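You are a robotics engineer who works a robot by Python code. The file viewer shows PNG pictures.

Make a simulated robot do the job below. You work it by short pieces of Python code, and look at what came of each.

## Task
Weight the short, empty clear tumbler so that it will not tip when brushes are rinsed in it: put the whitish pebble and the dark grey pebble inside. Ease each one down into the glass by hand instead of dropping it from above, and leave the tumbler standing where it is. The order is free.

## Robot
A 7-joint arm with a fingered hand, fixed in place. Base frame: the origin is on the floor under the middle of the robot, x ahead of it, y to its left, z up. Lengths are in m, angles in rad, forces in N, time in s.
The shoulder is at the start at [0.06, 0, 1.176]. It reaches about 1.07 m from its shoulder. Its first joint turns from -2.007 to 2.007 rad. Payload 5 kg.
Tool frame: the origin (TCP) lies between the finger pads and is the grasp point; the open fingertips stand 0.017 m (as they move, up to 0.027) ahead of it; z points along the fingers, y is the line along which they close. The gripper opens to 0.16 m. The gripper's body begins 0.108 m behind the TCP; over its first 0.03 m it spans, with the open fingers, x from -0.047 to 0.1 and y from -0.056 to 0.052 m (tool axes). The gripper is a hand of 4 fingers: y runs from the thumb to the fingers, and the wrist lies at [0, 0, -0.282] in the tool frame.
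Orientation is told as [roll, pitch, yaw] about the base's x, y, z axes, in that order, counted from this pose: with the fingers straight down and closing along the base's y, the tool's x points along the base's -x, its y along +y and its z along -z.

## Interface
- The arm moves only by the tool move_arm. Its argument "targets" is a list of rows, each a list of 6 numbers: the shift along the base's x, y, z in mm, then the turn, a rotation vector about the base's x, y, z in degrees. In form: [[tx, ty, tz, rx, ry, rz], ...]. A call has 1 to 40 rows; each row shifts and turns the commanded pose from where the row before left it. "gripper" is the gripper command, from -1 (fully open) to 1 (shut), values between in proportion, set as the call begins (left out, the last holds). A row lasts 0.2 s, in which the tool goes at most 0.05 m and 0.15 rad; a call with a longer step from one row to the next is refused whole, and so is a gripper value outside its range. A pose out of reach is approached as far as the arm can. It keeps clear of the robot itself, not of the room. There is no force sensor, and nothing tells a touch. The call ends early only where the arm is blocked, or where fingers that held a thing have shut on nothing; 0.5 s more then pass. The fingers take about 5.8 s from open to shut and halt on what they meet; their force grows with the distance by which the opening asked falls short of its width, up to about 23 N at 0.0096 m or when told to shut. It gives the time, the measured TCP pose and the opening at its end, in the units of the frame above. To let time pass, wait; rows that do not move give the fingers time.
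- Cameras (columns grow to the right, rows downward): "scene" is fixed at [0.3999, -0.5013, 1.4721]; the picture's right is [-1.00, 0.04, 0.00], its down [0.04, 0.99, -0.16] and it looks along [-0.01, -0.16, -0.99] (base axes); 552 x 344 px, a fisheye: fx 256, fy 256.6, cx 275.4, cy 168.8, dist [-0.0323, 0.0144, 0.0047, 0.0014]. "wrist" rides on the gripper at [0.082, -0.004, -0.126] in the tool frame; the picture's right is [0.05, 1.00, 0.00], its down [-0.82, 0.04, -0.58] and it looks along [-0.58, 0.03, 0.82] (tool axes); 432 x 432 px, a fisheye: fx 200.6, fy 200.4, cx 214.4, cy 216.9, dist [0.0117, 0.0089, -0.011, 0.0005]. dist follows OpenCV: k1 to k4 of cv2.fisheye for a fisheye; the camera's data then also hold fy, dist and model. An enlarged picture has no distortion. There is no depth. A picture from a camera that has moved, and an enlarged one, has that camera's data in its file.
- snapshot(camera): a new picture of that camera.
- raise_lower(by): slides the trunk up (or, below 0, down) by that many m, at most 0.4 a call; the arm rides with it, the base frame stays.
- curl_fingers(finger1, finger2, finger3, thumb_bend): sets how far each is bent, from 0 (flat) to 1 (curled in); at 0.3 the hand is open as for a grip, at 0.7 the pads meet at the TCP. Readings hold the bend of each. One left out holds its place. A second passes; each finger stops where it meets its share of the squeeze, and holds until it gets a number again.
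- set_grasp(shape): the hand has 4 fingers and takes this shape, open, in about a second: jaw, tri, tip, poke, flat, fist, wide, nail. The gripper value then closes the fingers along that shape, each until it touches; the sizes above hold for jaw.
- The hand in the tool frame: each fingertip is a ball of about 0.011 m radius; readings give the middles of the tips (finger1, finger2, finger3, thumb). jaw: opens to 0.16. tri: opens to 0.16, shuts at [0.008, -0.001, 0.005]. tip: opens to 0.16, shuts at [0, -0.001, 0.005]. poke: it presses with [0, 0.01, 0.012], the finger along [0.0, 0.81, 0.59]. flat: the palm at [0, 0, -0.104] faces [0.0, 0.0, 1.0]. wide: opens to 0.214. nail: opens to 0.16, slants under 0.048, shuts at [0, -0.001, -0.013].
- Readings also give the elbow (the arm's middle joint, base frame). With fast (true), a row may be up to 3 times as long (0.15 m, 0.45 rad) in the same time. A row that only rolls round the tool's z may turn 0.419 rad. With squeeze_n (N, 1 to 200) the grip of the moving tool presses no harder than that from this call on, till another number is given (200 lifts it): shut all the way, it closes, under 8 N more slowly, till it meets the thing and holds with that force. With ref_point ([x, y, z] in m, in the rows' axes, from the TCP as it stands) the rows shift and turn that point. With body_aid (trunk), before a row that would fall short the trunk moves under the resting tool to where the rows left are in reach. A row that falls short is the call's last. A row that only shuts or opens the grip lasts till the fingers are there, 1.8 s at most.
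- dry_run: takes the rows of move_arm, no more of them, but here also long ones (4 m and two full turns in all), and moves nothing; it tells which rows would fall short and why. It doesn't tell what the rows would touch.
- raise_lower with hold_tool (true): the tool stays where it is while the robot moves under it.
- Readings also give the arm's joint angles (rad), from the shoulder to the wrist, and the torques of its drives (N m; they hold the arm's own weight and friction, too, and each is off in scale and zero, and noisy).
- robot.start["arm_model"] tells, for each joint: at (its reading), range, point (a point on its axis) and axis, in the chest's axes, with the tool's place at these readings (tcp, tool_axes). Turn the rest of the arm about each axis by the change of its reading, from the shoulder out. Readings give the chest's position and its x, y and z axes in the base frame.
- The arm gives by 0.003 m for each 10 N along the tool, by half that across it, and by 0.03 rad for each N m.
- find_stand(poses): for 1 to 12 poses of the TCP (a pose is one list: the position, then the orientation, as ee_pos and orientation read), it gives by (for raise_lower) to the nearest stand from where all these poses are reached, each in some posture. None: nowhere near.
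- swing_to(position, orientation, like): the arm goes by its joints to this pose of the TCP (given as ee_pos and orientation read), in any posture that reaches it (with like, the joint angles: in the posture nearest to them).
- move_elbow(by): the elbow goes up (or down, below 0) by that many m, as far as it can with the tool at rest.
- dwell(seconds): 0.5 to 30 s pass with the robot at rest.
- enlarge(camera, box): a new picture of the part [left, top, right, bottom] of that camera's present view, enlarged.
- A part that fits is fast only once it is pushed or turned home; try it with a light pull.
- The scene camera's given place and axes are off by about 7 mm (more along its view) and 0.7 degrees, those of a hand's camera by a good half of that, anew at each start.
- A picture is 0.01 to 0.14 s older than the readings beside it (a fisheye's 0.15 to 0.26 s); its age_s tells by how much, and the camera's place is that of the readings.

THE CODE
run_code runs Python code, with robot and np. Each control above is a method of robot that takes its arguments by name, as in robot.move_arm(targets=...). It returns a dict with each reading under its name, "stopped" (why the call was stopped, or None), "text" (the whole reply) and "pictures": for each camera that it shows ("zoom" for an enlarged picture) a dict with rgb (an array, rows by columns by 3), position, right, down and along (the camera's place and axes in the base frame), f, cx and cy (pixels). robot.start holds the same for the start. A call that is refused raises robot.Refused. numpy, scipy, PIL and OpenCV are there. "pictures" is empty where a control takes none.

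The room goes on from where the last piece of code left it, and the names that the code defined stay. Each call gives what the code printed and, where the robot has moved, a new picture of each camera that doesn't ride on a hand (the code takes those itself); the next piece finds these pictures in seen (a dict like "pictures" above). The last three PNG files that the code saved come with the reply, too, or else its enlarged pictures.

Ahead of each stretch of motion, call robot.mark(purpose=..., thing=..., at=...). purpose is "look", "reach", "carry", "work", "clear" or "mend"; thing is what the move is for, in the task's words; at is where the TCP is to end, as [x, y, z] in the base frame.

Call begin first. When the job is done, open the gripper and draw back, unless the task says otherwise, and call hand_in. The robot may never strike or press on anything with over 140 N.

Request:
begin()

```text
The code runs in /workdir/runs/start0.
time: 0.0
ee_pos: [-0.0844, -0.4697, 1.058]
orientation: [0.0, 0.0, 0.001]
width: 0.1601
shape: jaw
bend: [0.3, 0.3, 0.3, 0.3]
fingertips: [[0.0295, 0.09, 0.0077], [0.0008, 0.0897, 0.0071], [-0.0307, 0.0896, 0.0073], [0.0008, -0.0919, 0.0042]]
joint angles: [1.157, 0.407, -0.86, 1.899, 0.044, 1.175, 2.211]
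joint torques: [1.03, -16.37, -4.14, -9.83, 0.23, -0.03, 0.16]
elbow: [0.1013, -0.174, 1.5206]
trunk travel left (down, up): [-0.785, 0.205]
chest position: [0.001, 0.0002, 1.1771]
chest axes: [[1.0, -0.0002, 0.0], [0.0002, 1.0, 0.0001], [0.0, -0.0001, 1.0]]
at 0 s; pictures: scene
```

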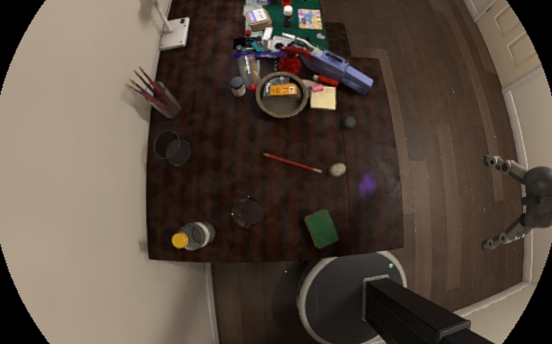

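```python
print(robot.start.keys())
print(robot.start['arm_model'])
p=robot.start['pictures']['scene']
print({k:v for k,v in p.items() if k!='rgb'})
z1=robot.enlarge(camera='scene',box=[120,60,420,280])
z2=robot.enlarge(camera='scene',box=[140,110,290,260])
z3=robot.enlarge(camera='scene',box=[290,95,400,205])
print(z1['text'])
```

```text
dict_keys(['stopped', 'text', 'time', 'ee_pos', 'orientation', 'width', 'shape', 'bend', 'fingertips', 'joint angles', 'joint torques', 'elbow', 'trunk travel left (down, up)', 'chest position', 'chest axes', 'pictures', 'arm_model'])
{'at': [1.15698, 0.40719, -0.86115, 1.89805, 0.04363, 1.17461, 2.2122], 'range': [[-1.95477, 1.95477], [-0.31416, 2.70526], [-2.56563, 2.56563], [0.03491, 2.56563], [-2.86234, 2.86234], [-2.86234, 2.86234], [-3.00197, 3.00197]], 'point': [[0.06, 0.0001, -0.0999], [0.06, 0.0001, 0.0001], [0.0785, -0.042, 0.1066], [0.1037, -0.1739, 0.3451], [0.0434, -0.2852, 0.3084], [-0.0852, -0.4699, 0.1641], [-0.0852, -0.47, 0.0941]], 'axis': [[0.0, -0.0001, -1.0], [0.9156, 0.4021, -0.0001], [0.1593, -0.3626, 0.9182], [0.8767, -0.3758, -0.3004], [-0.4811, -0.691, -0.5395], [0.518, -0.694, -0.5], [0.0002, -0.0001, -1.0]], 'slides': [False, False, False, False, False, False, False], 'tcp': [-0.0852, -0.47, -0.1176], 'tool_axes': [[-1.0, 0.0003, -0.0002], [0.0003, 1.0, -0.0001], [0.0002, -0.0001, -1.0]]}
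{'position': array([ 0.3999, -0.5013,  1.4721]), 'right': array([-0.9991,  0.0421,  0.    ]), 'down': array([ 0.0416,  0.9869, -0.1558]), 'along': array([-0.0066, -0.1557, -0.9878]), 'f': 256.0, 'cx': 275.4, 'cy': 168.8, 'fy': 256.6, 'dist': array([-0.0323,  0.0144,  0.0047,  0.0014]), 'model': 'fisheye', 'age_s': 0.196}
1.47 times; it has an f, cx and cy of its own
at 0 s; pictures: 002_zoom.png, 003_zoom.png, 004_zoom.png
```

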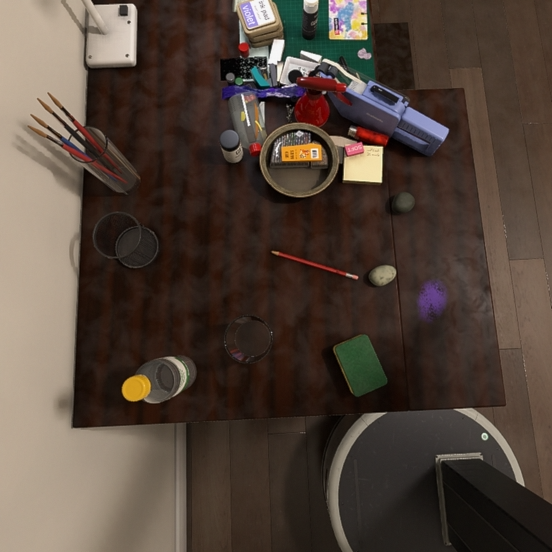

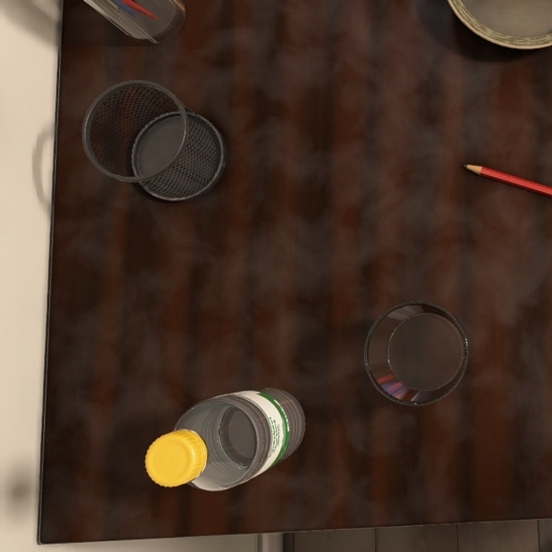

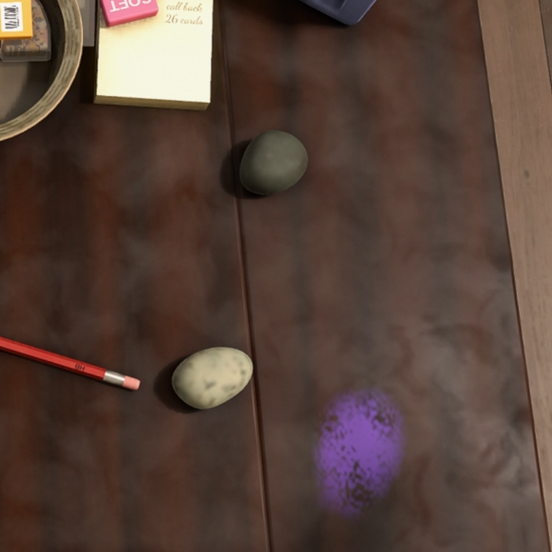

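```python
zg=robot.enlarge(camera='scene',box=[219,183,277,241])
zp=robot.enlarge(camera='scene',box=[305,110,381,186])
w0=robot.snapshot(camera='wrist')
for z in (zg,zp): print({k:v for k,v in z['pictures']['zoom'].items() if k!='rgb'})
print({k:v for k,v in w0['pictures']['wrist'].items() if k!='rgb'})
from PIL import Image
def save(p,name,s=1,g=1.0):
    a=(255*(p['rgb']/255.)**g).astype(np.uint8)
    im=Image.fromarray(a); im=im.resize((int(im.width*s),int(im.height*s)),Image.LANCZOS); im.save(name)
save(zg['pictures']['zoom'],'a.png',2,0.6);save(zp['pictures']['zoom'],'b.png',2,0.7);save(w0['pictures']['wrist'],'c.png',2,0.7)
```

```text
{'position': array([ 0.3999, -0.5013,  1.4721]), 'right': array([-0.9991,  0.0421,  0.    ]), 'down': array([ 0.0416,  0.9869, -0.1558]), 'along': array([-0.0066, -0.1557, -0.9878]), 'f': 2059.2, 'cx': 507.1, 'cy': -84.8, 'age_s': 0.196}
{'position': array([ 0.3999, -0.5013,  1.4721]), 'right': array([-0.9991,  0.0421,  0.    ]), 'down': array([ 0.0416,  0.9869, -0.1558]), 'along': array([-0.0066, -0.1557, -0.9878]), 'f': 1658.1, 'cx': -193.2, 'cy': 423.6, 'age_s': 0.196}
{'position': array([-0.1663, -0.4733,  1.1824]), 'right': array([-5.070e-02,  9.987e-01,  3.000e-04]), 'down': array([0.8141, 0.0412, 0.5792]), 'along': array([ 0.5785,  0.0296, -0.8152]), 'f': 200.6, 'cx': 214.4, 'cy': 216.9, 'fy': 200.4, 'dist': array([ 0.0117,  0.0089, -0.011 ,  0.0005]), 'model': 'fisheye', 'age_s': 0.169}
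at 0 s; pictures: a.png, b.png, c.png
```

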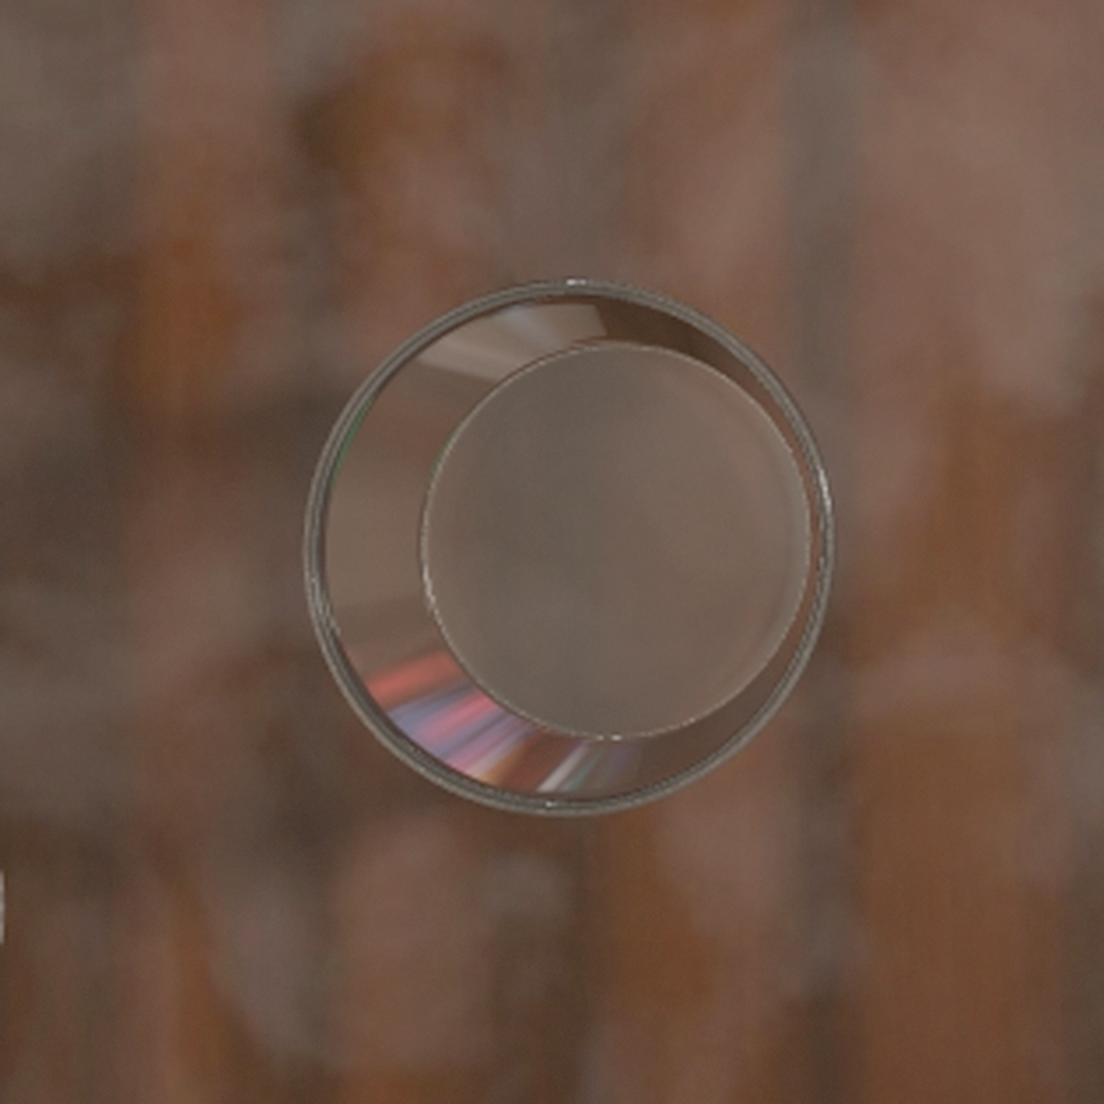

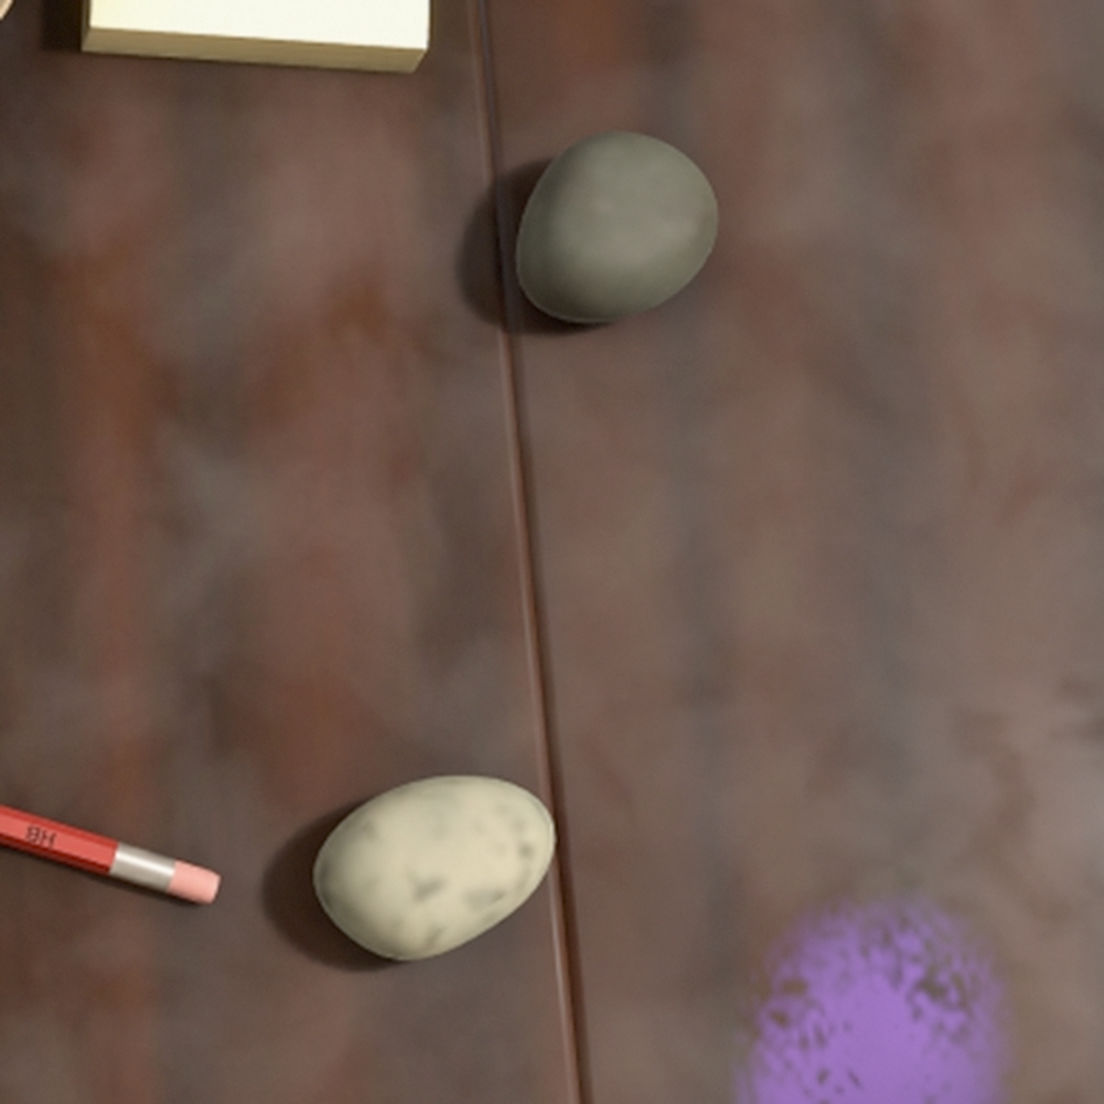

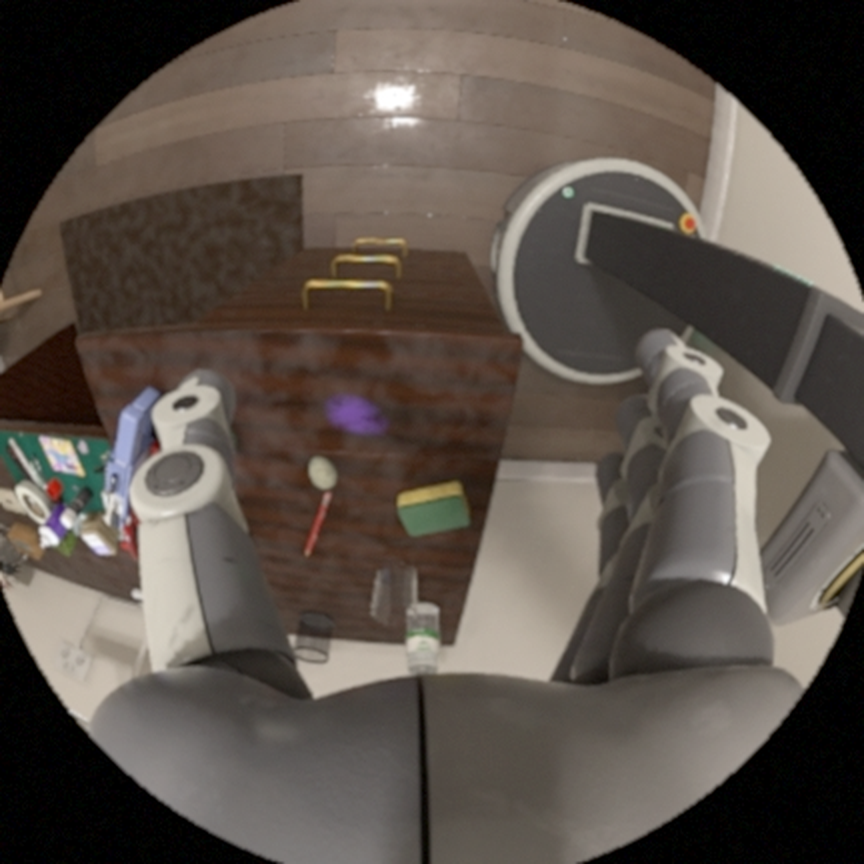

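```python
wg=robot.enlarge(camera='wrist',box=[162,262,234,334])
wp=robot.enlarge(camera='wrist',box=[130,190,240,300])
wt=robot.enlarge(camera='wrist',box=[100,150,290,340])
for z in (wg,wp,wt): print({k:v for k,v in z['pictures']['zoom'].items() if k!='rgb'},z['pictures']['zoom']['rgb'].shape)
save(wg['pictures']['zoom'],'a.png',2,0.7);save(wp['pictures']['zoom'],'b.png',2,0.7);save(wt['pictures']['zoom'],'c.png',2,0.7)
```

```text
{'position': array([-0.1663, -0.4733,  1.1824]), 'right': array([-5.070e-02,  9.987e-01,  3.000e-04]), 'down': array([0.8141, 0.0412, 0.5792]), 'along': array([ 0.5785,  0.0296, -0.8152]), 'f': 968.3, 'cx': 308.5, 'cy': -222.0, 'age_s': 0.169} (432, 432, 3)
{'position': array([-0.1663, -0.4733,  1.1824]), 'right': array([-5.070e-02,  9.987e-01,  3.000e-04]), 'down': array([0.8141, 0.0412, 0.5792]), 'along': array([ 0.5785,  0.0296, -0.8152]), 'f': 706.5, 'cx': 335.5, 'cy': 101.3, 'age_s': 0.169} (432, 432, 3)
{'position': array([-0.1663, -0.4733,  1.1824]), 'right': array([-5.070e-02,  9.987e-01,  3.000e-04]), 'down': array([0.8141, 0.0412, 0.5792]), 'along': array([ 0.5785,  0.0296, -0.8152]), 'f': 359.8, 'cx': 268.1, 'cy': 141.5, 'age_s': 0.169} (432, 432, 3)
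at 0 s; pictures: a.png, b.png, c.png
```

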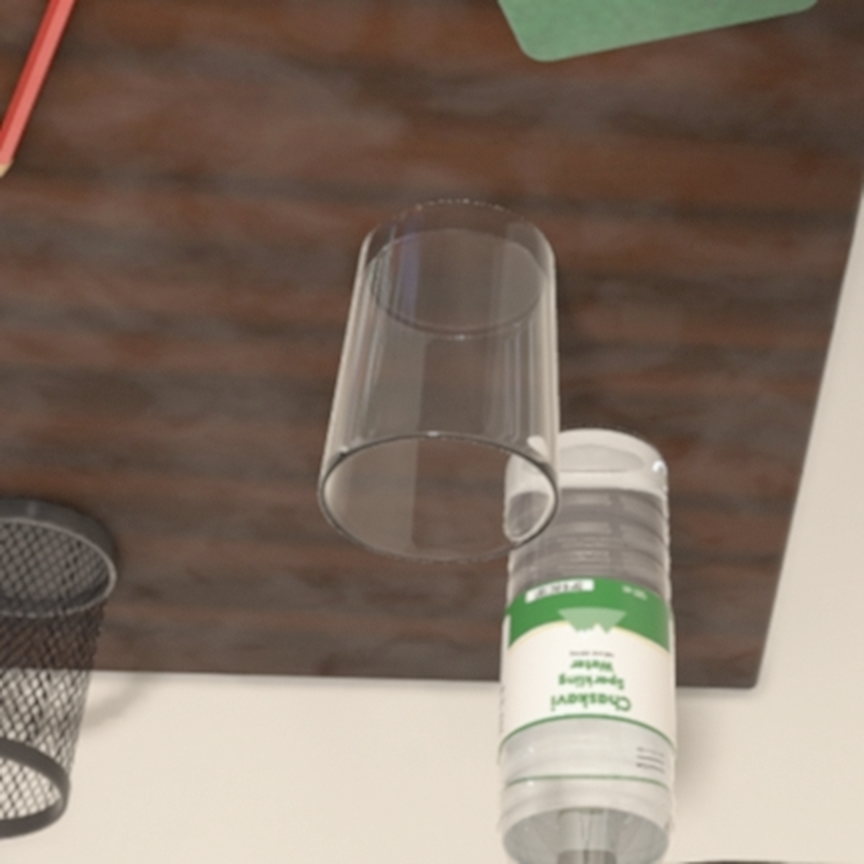

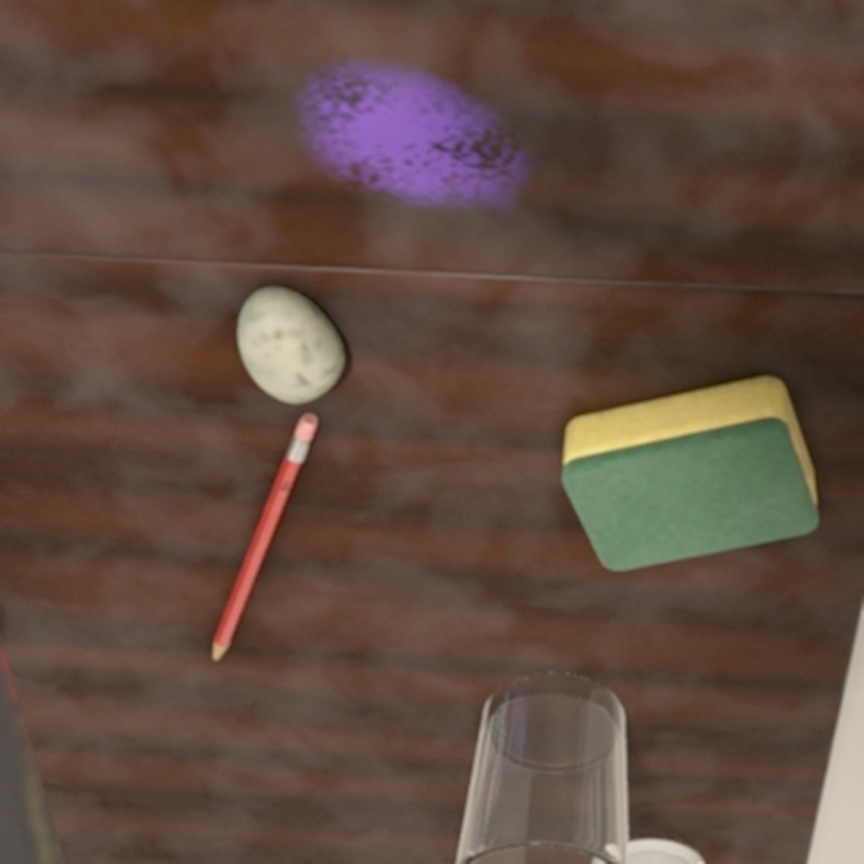

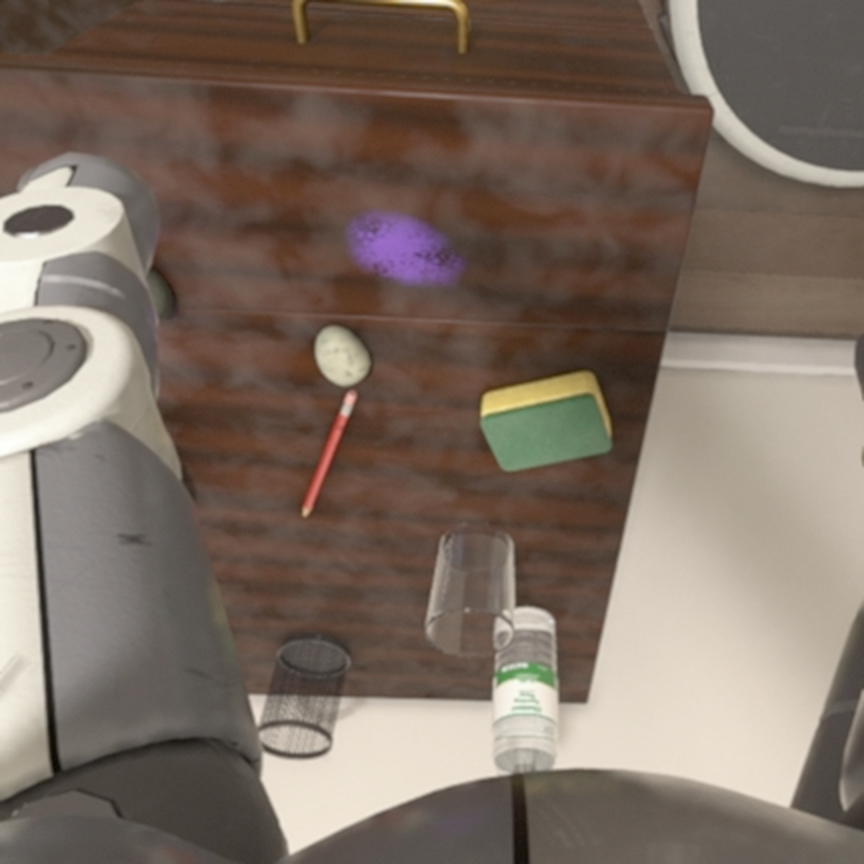

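```python
import cv2
from scipy.optimize import least_squares
from scipy.spatial.transform import Rotation as Rot
def Z(z): return z['pictures']['zoom'] if 'pictures' in z else z
def ray(p,u,v):
    x=(u-p['cx'])/p['f']; y=(v-p['cy'])/p.get('fy',p['f'])
    if p.get('model')=='fisheye':
        td=np.hypot(x,y); t=td; k=p['dist']
        for i in range(20): t=td/(1+k[0]*t**2+k[1]*t**4+k[2]*t**6+k[3]*t**8)
        d=np.array([x/td*np.sin(t),y/td*np.sin(t),np.cos(t)])
    else: d=np.array([x,y,1.])
    d=d[0]*p['right']+d[1]*p['down']+d[2]*p['along']
    return np.array(p['position']),d/np.linalg.norm(d)
def proj(p,X):
    D=np.atleast_2d(X)-p['position']; x,y,z=D@p['right'],D@p['down'],D@p['along']
    if p.get('model')=='fisheye':
        r=np.hypot(x,y); t=np.arctan2(r,z); k=p['dist']; td=t*(1+k[0]*t**2+k[1]*t**4+k[2]*t**6+k[3]*t**8)
        return np.c_[p['cx']+p['f']*td*x/r,p['cy']+p['fy']*td*y/r]
    return np.c_[p['cx']+p['f']*x/z,p['cy']+p['f']*y/z]
def tri(rs):
    A=np.zeros((3,3));b=np.zeros(3)
    for o,d in rs:
        M=np.eye(3)-np.outer(d,d);A+=M;b+=M@o
    X=np.linalg.solve(A,b)
    return X,[np.linalg.norm(np.cross(X-o,d)) for o,d in rs]
def onz(r,z): o,d=r; return o+d*(z-o[2])/d[2]
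def r2(p,u,v,s=2): return ray(Z(p),(u+.5)/s-.5,(v+.5)/s-.5)
np.set_printoptions(precision=4,suppress=True)
print('eraser',tri([r2(zp,217,887),r2(wp,310,418)]))
print('ptip',tri([r2(z2,464,166,1),r2(wp,216,661)]))
print('white',tri([r2(zp,434,865),r2(wp,291,345)]))
print('rim',tri([r2(zg,569,548),r2(wg,438,497)]))
print('inner bottom',tri([r2(zg,616,541),r2(wg,457,283)]))
print('corner far',tri([r2(z2,39,542,1),r2(wg,757,688)]))
print('corner near',tri([r2(z1,505,405,1),r2(wt,711,109)]))
for nm,c,rp in (('rim',tri([r2(zg,569,548),r2(wg,438,497)])[0],265/2),('bot',tri([r2(zg,616,541),r2(wg,457,283)])[0],195/2)):
    print(nm,(c-Z(zg)['position'])@Z(zg)['along']*rp/Z(zg)['f'])
```

```text
eraser (array([ 0.262 , -0.603 ,  0.7469]), [np.float64(0.0017876384643254197), np.float64(0.00178763846432537)])
ptip (array([ 0.4289, -0.6633,  0.7471]), [np.float64(0.003343850472674077), np.float64(0.003343850472673932)])
white (array([ 0.2154, -0.6048,  0.7535]), [np.float64(0.0016594430088129818), np.float64(0.0016594430088128394)])
rim (array([ 0.4678, -0.4976,  0.8366]), [np.float64(0.00354676364916047), np.float64(0.0035467636491604533)])
inner bottom (array([ 0.4685, -0.4971,  0.7552]), [np.float64(0.003148398994215042), np.float64(0.003148398994215196)])
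corner far (array([ 0.805 , -0.3521,  0.7425]), [np.float64(0.0051656563013322155), np.float64(0.005165656301332099)])
corner near (array([ 0.0042, -0.3521,  0.7407]), [np.float64(0.0003438252025777341), np.float64(0.0003438252025778771)])
rim 0.04032873346945641
bot 0.03347861851423282
at 0 s; pictures: none, as the robot has not moved
```

```python
h1=robot.enlarge(camera='scene',box=[445,147,552,254])
h2=robot.enlarge(camera='wrist',box=[280,150,400,270])
h3=robot.enlarge(camera='wrist',box=[40,170,160,290])
for z in (h1,h2,h3): print({k:v for k,v in z['pictures']['zoom'].items() if k in('f','cx','cy')},z['pictures']['zoom']['rgb'].shape)
save(Z(h1),'a.png',2,0.7);save(Z(h2),'b.png',2,0.8);save(Z(h3),'c.png',2,0.8)
```

```text
{'f': 240.5, 'cx': 36.0, 'cy': 36.0} (552, 552, 3)
{'f': 413.5, 'cx': -140.3, 'cy': 238.9} (432, 432, 3)
{'f': 446.5, 'cx': 556.1, 'cy': 171.1} (432, 432, 3)
at 0 s; pictures: a.png, b.png, c.png
```

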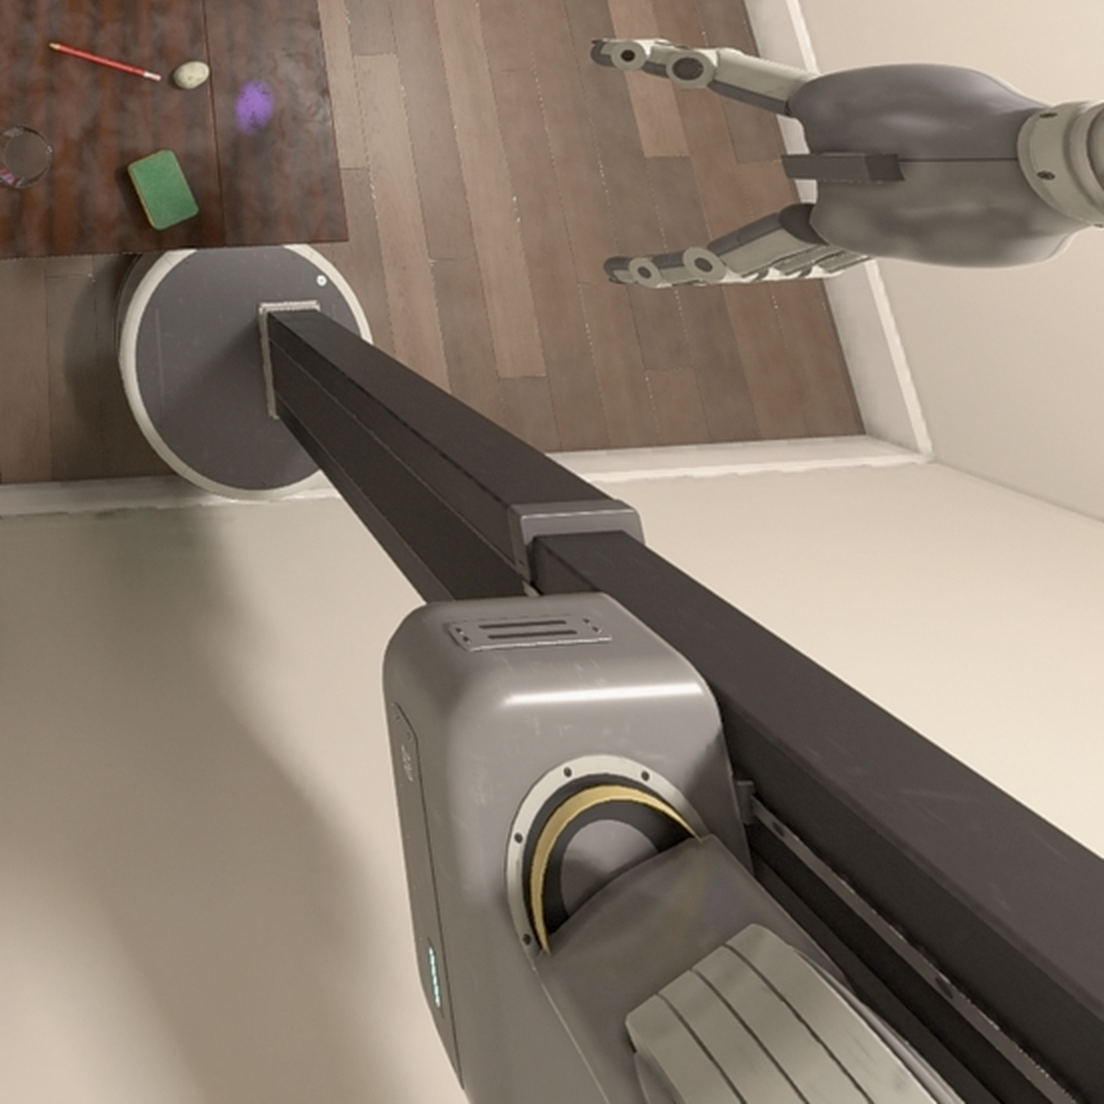

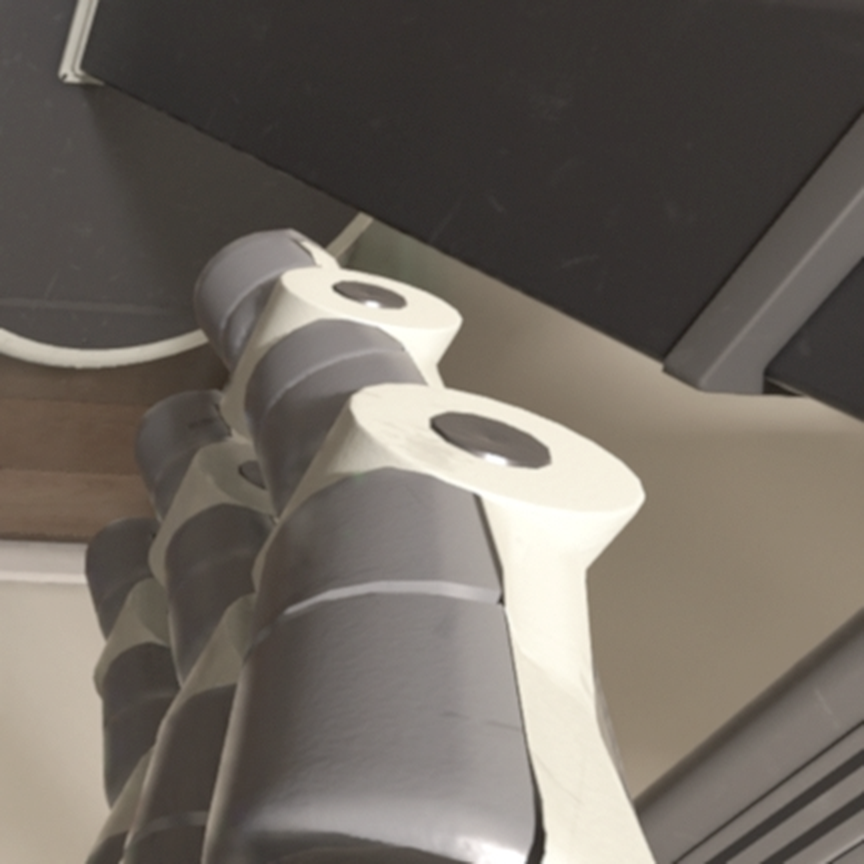

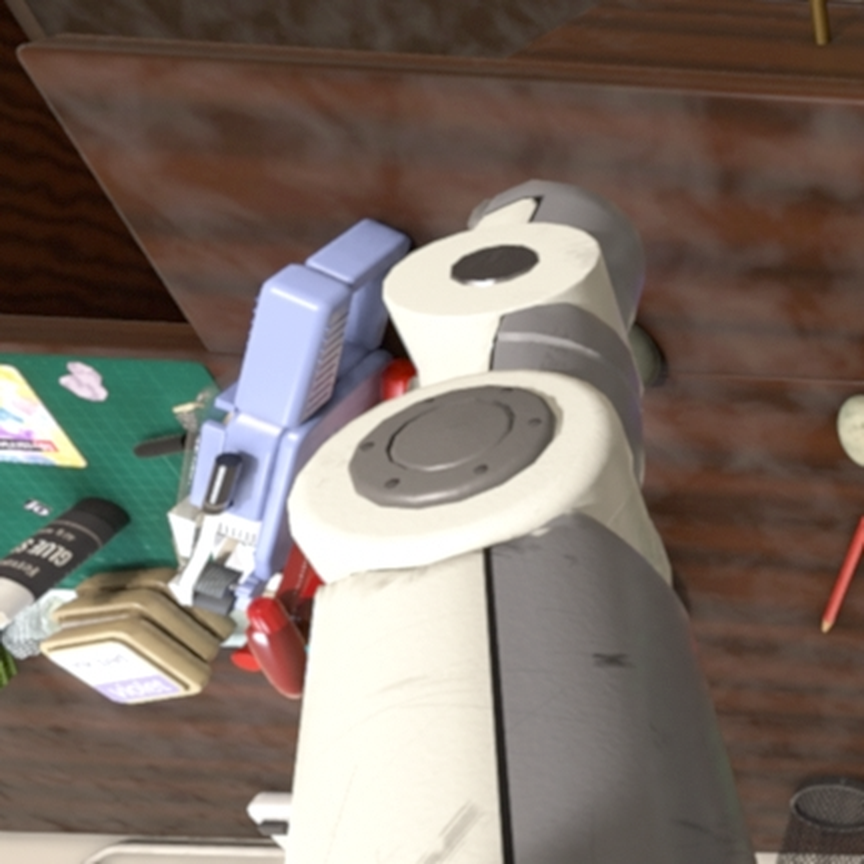

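```python
h4=robot.enlarge(camera='scene',box=[478,142,530,194])
h5=robot.enlarge(camera='scene',box=[478,208,530,260])
for z in (h4,h5): print({k:v for k,v in z['pictures']['zoom'].items() if k in('f','cx','cy')},z['pictures']['zoom']['rgb'].shape)
save(Z(h4),'a.png',2,0.7);save(Z(h5),'b.png',2,0.7)
def onx(r,x): o,d=r; return o+d*(x-o[0])/d[0]
T0=np.array(robot.start['ee_pos'])
def tl(P): D=P-T0; return np.array([-D[0],D[1],-D[2]])
for nm,u,v,x in (('tdip',628,55,0.013),('tpip',689,68,0.014),('ttip',604,53,0),('fdip',643,271,0.042),('fpip',703,265,0.043),('ftip',617,269,0.03)):
    print(nm,tl(onx(r2(h1,u,v),T0[0]+x)))
print([m for m in dir(robot) if not m.startswith('_')])
```

```text
{'f': 995.5, 'cx': -1029.5, 'cy': 280.9} (552, 552, 3)
{'f': 840.7, 'cx': -879.2, 'cy': -64.6} (552, 552, 3)
tdip [-0.013  -0.0896 -0.0157]
tpip [-0.014  -0.0721 -0.0538]
ttip [-0.     -0.0966  0.0132]
fdip [-0.042   0.082  -0.0179]
fpip [-0.043   0.0684 -0.0575]
ftip [-0.03    0.088   0.0122]
['Refused', 'start']
at 0 s; pictures: a.png, b.png
```

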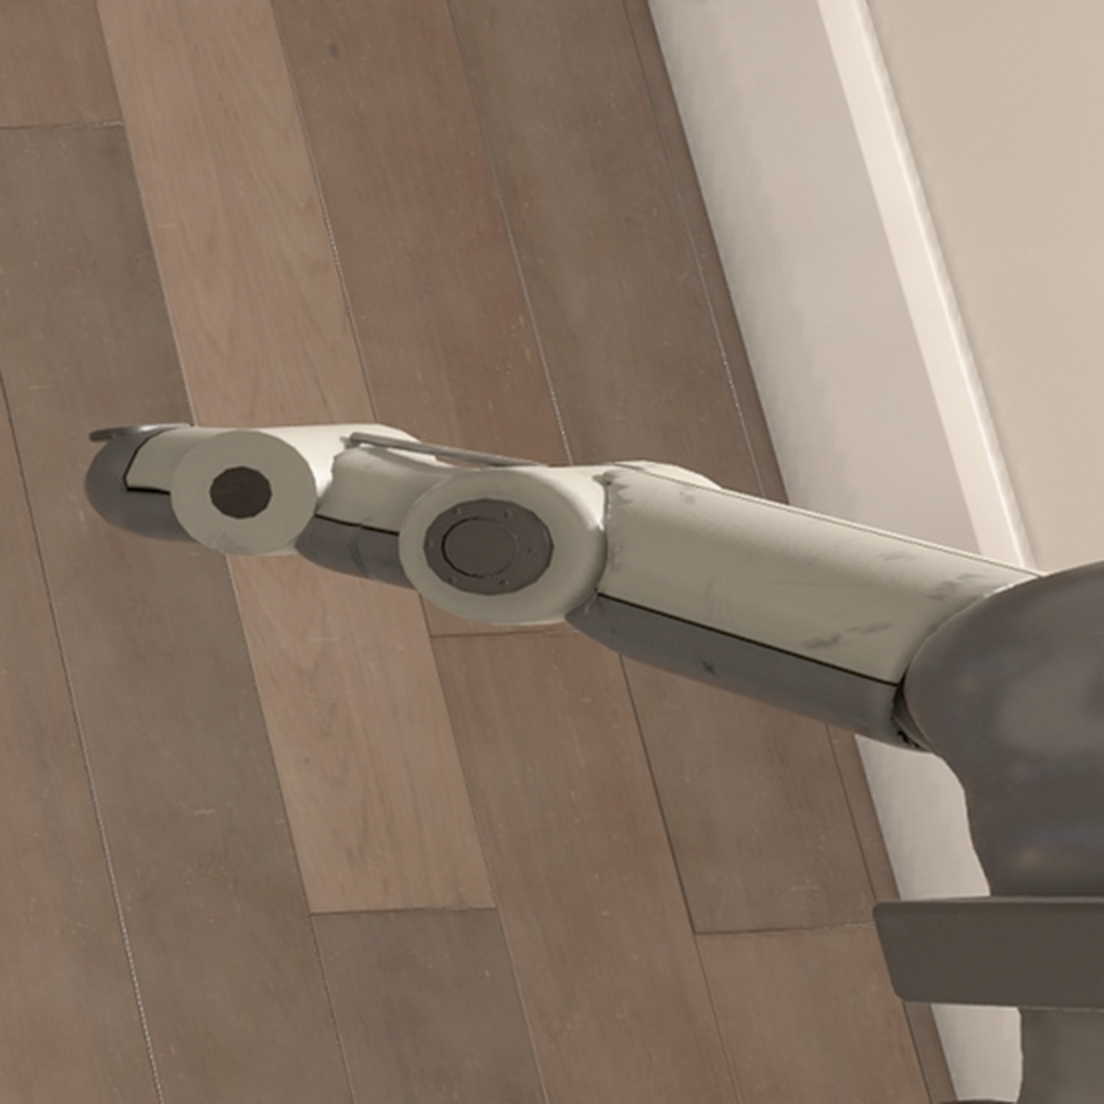

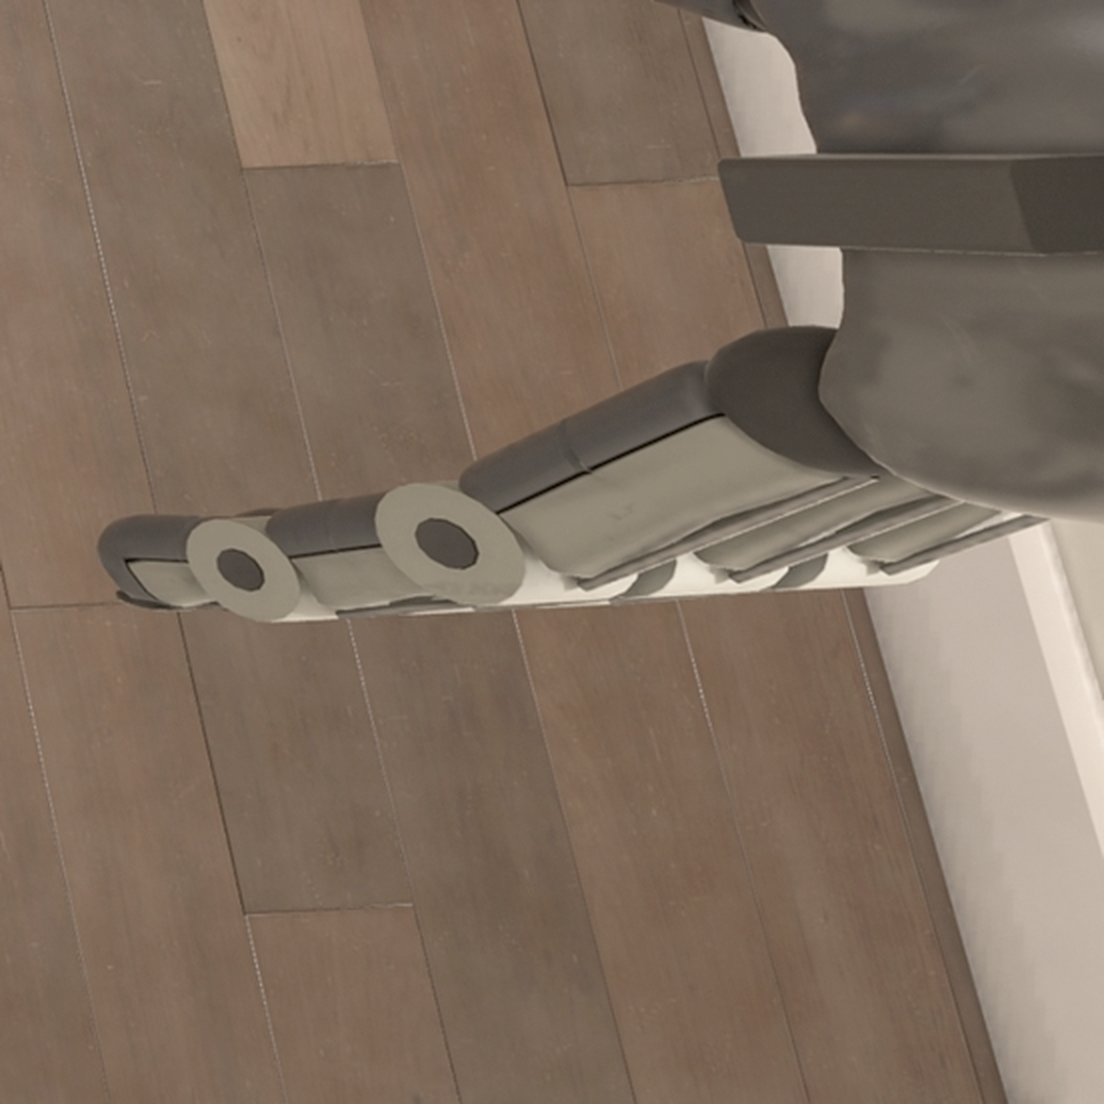

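```python
from scipy import ndimage as ndi
def zoom_at(cam,X,half,base=None):
    if base is None: base=robot.snapshot(camera=cam)['pictures'][cam]
    u,v=proj(base,X)[0]
    H,W=base['rgb'].shape[:2]
    l=int(np.clip(round(u-half),0,W-2*half)); t=int(np.clip(round(v-half),0,H-2*half))
    return Z(robot.enlarge(camera=cam,box=[l,t,l+2*half,t+2*half]))
PW=np.array([0.2154,-0.6048,0.7535])
PD=onz(r2(zp,617,227),0.757);print(PD)
sw=zoom_at('scene',PW,25); sd=zoom_at('scene',PD,25); ww0=zoom_at('wrist',PW,25)
def contour(p,X,thr=None):
    a=ndi.gaussian_filter(p['rgb'].astype(float),(1,1,0))
    g=(a[...,1]+3)/(a[...,0]+3)
    u,v=proj(p,X)[0].astype(int)
    m=(g>(thr or 0.88))
    m=ndi.binary_opening(m,iterations=3)
    lab,n=ndi.label(m); m=ndi.binary_fill_holes(lab==lab[v,u])
    c=max(cv2.findContours(m.astype(np.uint8),cv2.RETR_EXTERNAL,cv2.CHAIN_APPROX_NONE)[0],key=len)[:,0,:]
    return c.astype(float)
def draw(p,name,pts=(),s=2,g=0.7):
    a=(255*(p['rgb']/255.)**g).astype(np.uint8)
    a=cv2.resize(a,None,fx=s,fy=s,interpolation=cv2.INTER_CUBIC)
    cols=[(255,0,0),(0,255,0),(0,128,255),(255,255,0),(255,0,255)]
    for i,c in enumerate(pts):
        for u,v in c:
            if np.isfinite(u) and abs(u)<5000 and abs(v)<5000: cv2.circle(a,(int(round((u+.5)*s-.5)),int(round((v+.5)*s-.5))),1,cols[i%5],-1)
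    Image.fromarray(a).save(name)
for p,X,n in ((sw,PW,'a.png'),(sd,PD,'b.png'),(ww0,PW,'c.png')):
    c=contour(p,X); draw(p,n,[c[::4]]); print(p['f'],p['cx'],p['cy'])
```

```text
[ 0.1638 -0.7457  0.757 ]
2059.2 -237.3 265.3
2059.2 -364.5 670.6
1570.4 647.3 46.9
at 0 s; pictures: a.png, b.png, c.png
```

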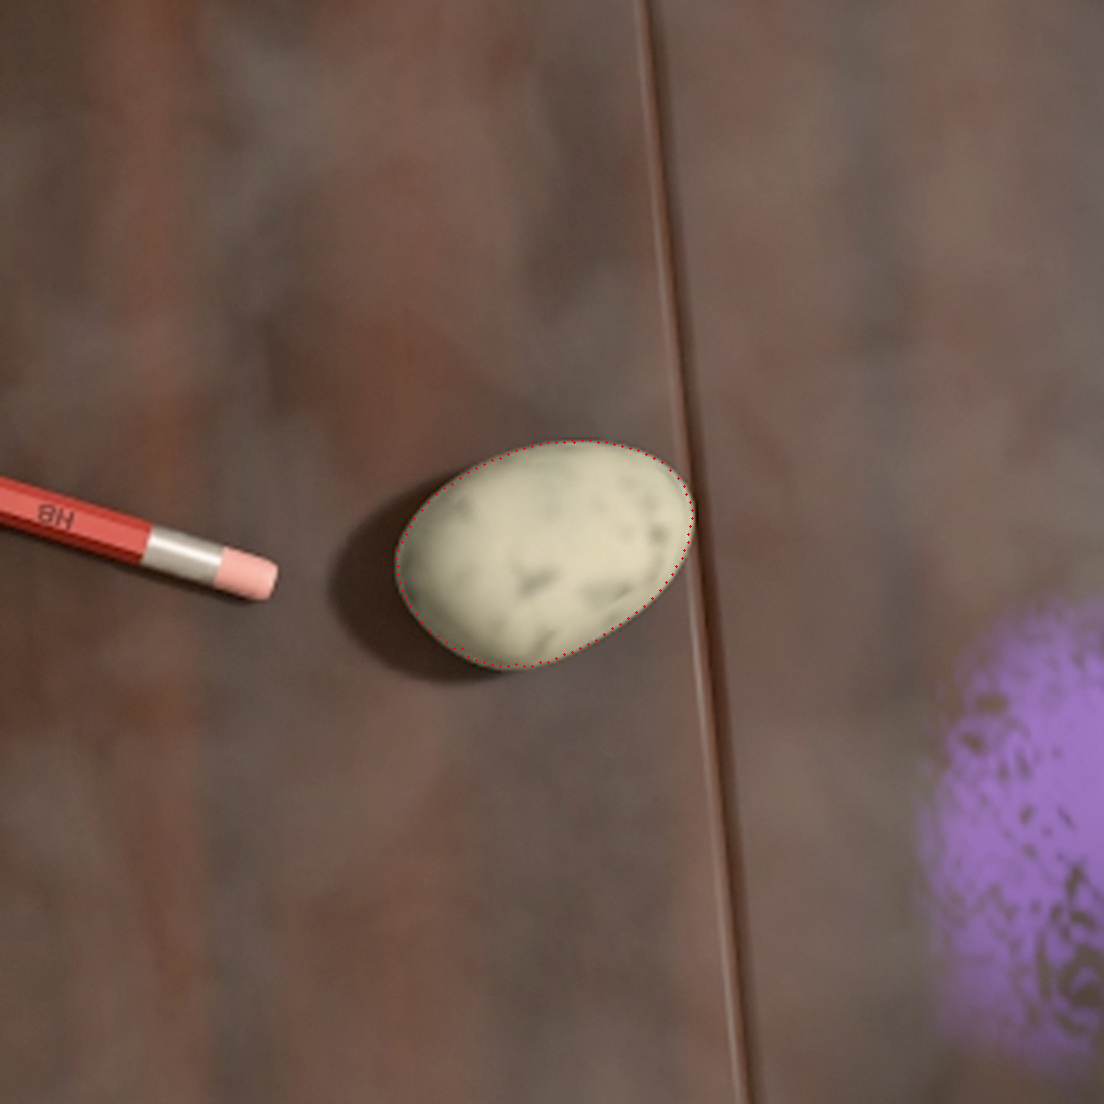

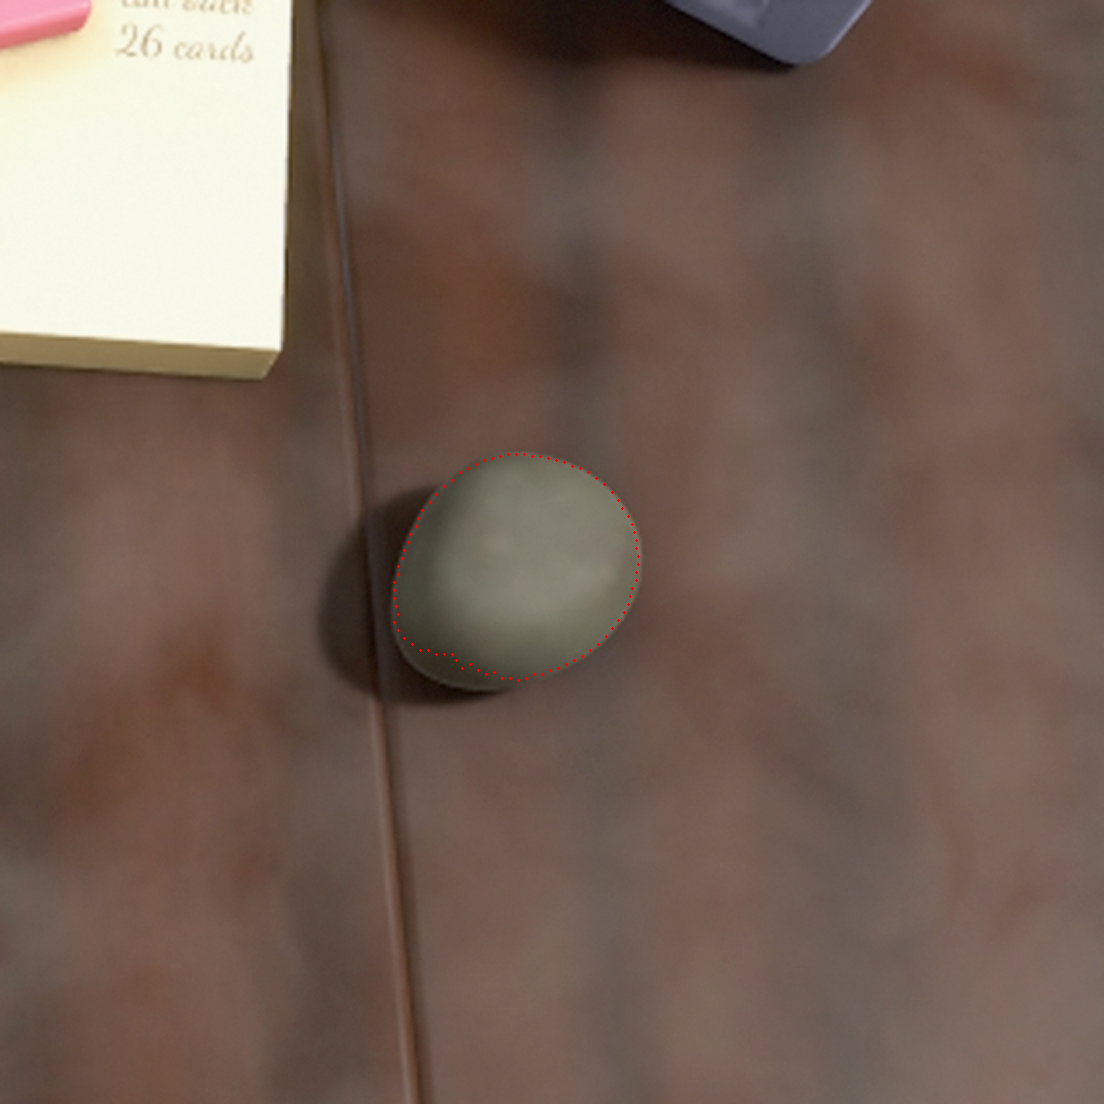

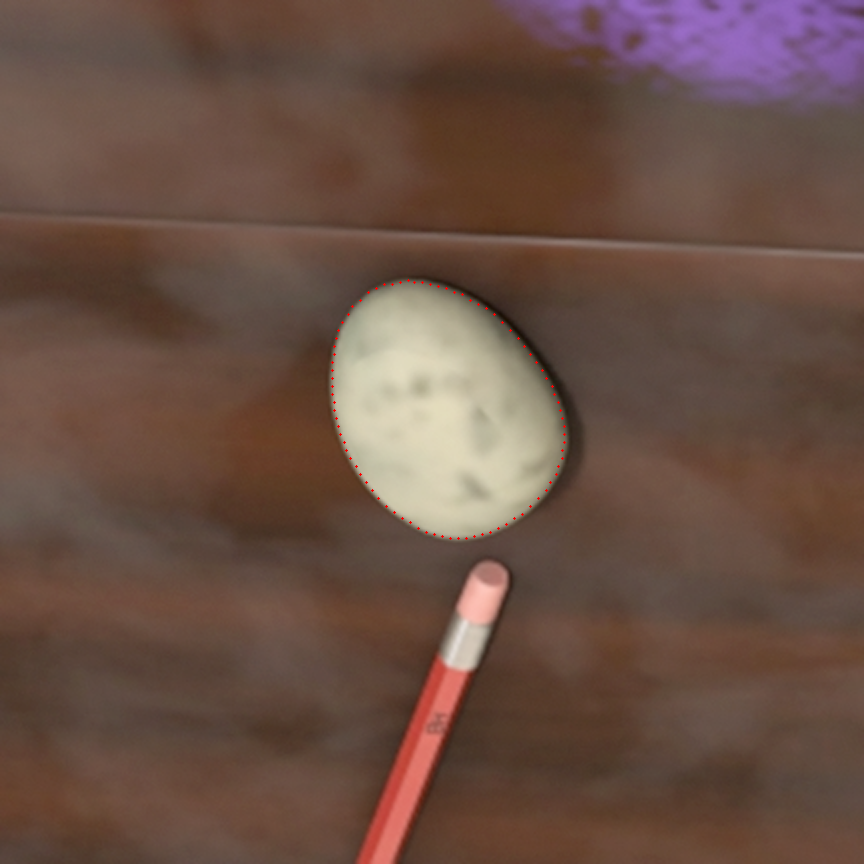

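```python
def fit_ell(views,x0,free_off=True,tilt=False):
    rs=[[ray(p,u,v) for u,v in c[::5]] for p,c in views]
    def res(x):
        R=Rot.from_euler('ZYX',[x[6],x[7],x[8]]).as_matrix(); out=[]
        for i,r in enumerate(rs):
            off=x[9+3*i:12+3*i]
            o=(R.T@(r[0][0]+off-x[:3]))/x[3:6]; d=np.array([q[1] for q in r])@R/x[3:6]; d/=np.linalg.norm(d,axis=1)[:,None]
            out+=list((np.linalg.norm(np.cross(d,o),axis=1)-1)*0.02); out+=list(off*0.1)
        out+=list(x[7:9]*(0.001 if tilt else 1))
        return np.array(out)
    s=least_squares(res,np.r_[x0,0,0,np.zeros(3*len(rs))],x_scale=0.01)
    return s.x,np.sqrt(np.mean(s.fun**2))
cw=[(sw,contour(sw,PW)),(ww0,contour(ww0,PW))]
print(fit_ell(cw,np.r_[PW,.027,.019,.015,0.3]))
print(robot.dry_run(targets=[[200,-160,-150,0,0,20],[100,25,-140,0,0,0],[0,0,150,0,0,0],[253,107,0,0,0,0]])['text'])
```

```text
(array([ 0.2147, -0.605 ,  0.7544,  0.0265,  0.0183,  0.0177,  0.3387,
        0.    , -0.    , -0.0009, -0.0014,  0.0016,  0.0009,  0.0014,
       -0.0016]), np.float64(0.000481890652218532))
every row is in reach
fingertips at the last pose, as now bent (base frame): [[0.409, -0.424, 0.911], [0.437, -0.414, 0.911], [0.465, -0.403, 0.911], [0.499, -0.585, 0.914]]
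at 0 s; pictures: scene
```

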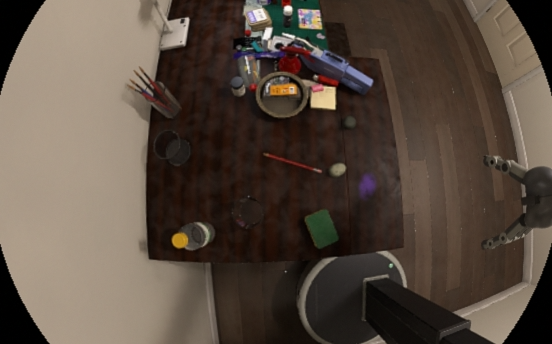

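```python
R0=np.diag([-1.,1,-1])
def Rof(o): return Rot.from_euler('xyz',o).as_matrix()@R0
st=robot.start
def show(r):
    print({k:r[k] for k in ('time','ee_pos','orientation','width','bend','fingertips','joint angles','stopped')})
def gv(w): return 1-2*w/0.16
def rows_to(P,R=None,n=10,via=None):
    p0=np.array(st['ee_pos']); Ra=Rof(st['orientation']); P=np.array(P,float)
    rv=np.zeros(3) if R is None else Rot.from_matrix(R@Ra.T).as_rotvec()
    t=np.linspace(0,1,n+1); s=0.35*t+0.65*(3*t**2-2*t**3)
    cp=[p0]+[np.array(v,float) for v in (via or [])]+[P]
    from math import comb
    m=len(cp)-1
    pts=sum(np.outer(comb(m,i)*s**i*(1-s)**(m-i),cp[i]) for i in range(m+1))
    return np.c_[np.diff(pts,axis=0)*1000,np.outer(np.diff(s),np.degrees(rv))].tolist()
def go(P,R=None,n=10,via=None,**kw):
    global st
    st=robot.move_arm(targets=rows_to(P,R,n,via),**kw); show(st); return st
robot.mark(purpose='reach',thing='whitish pebble',at=[0.15,-0.62,0.89])
st=robot.set_grasp(shape='tip'); show(st)
go([0.15,-0.62,0.89],Rof([0,0,np.radians(19)]),n=19,via=[[0.06,-0.58,1.02]],gripper=gv(0.052))
print(st['pictures'].keys())
w1=robot.snapshot(camera='wrist')['pictures']['wrist']; save(w1,'a.png',2,0.7)
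```

```text
{'time': 0.9, 'ee_pos': [-0.0843, -0.4697, 1.058], 'orientation': [0.0, 0.0, 0.001], 'width': 0.1601, 'bend': [0.03, 0.3, 0.03, 0.25], 'fingertips': [[0.0295, 0.122, -0.013], [0.0008, 0.0897, 0.0071], [-0.0305, 0.1222, -0.0128], [-0.0003, -0.093, 0.0037]], 'joint angles': [1.157, 0.407, -0.86, 1.897, 0.044, 1.175, 2.211], 'stopped': None}
{'time': 5.2, 'ee_pos': [0.1475, -0.6214, 0.891], 'orientation': [-0.001, 0.004, 0.329], 'width': 0.0522, 'bend': [0.02, 0.57, 0.02, 0.57], 'fingertips': [[0.0294, 0.1251, -0.0155], [-0.0005, 0.0356, 0.0057], [-0.0302, 0.1246, -0.0151], [0.0, -0.0391, 0.0038]], 'joint angles': [1.042, 0.915, -0.581, 1.491, 0.29, 1.065, 2.295], 'stopped': None}
dict_keys([])
at 5 s; pictures: scene, a.png
```

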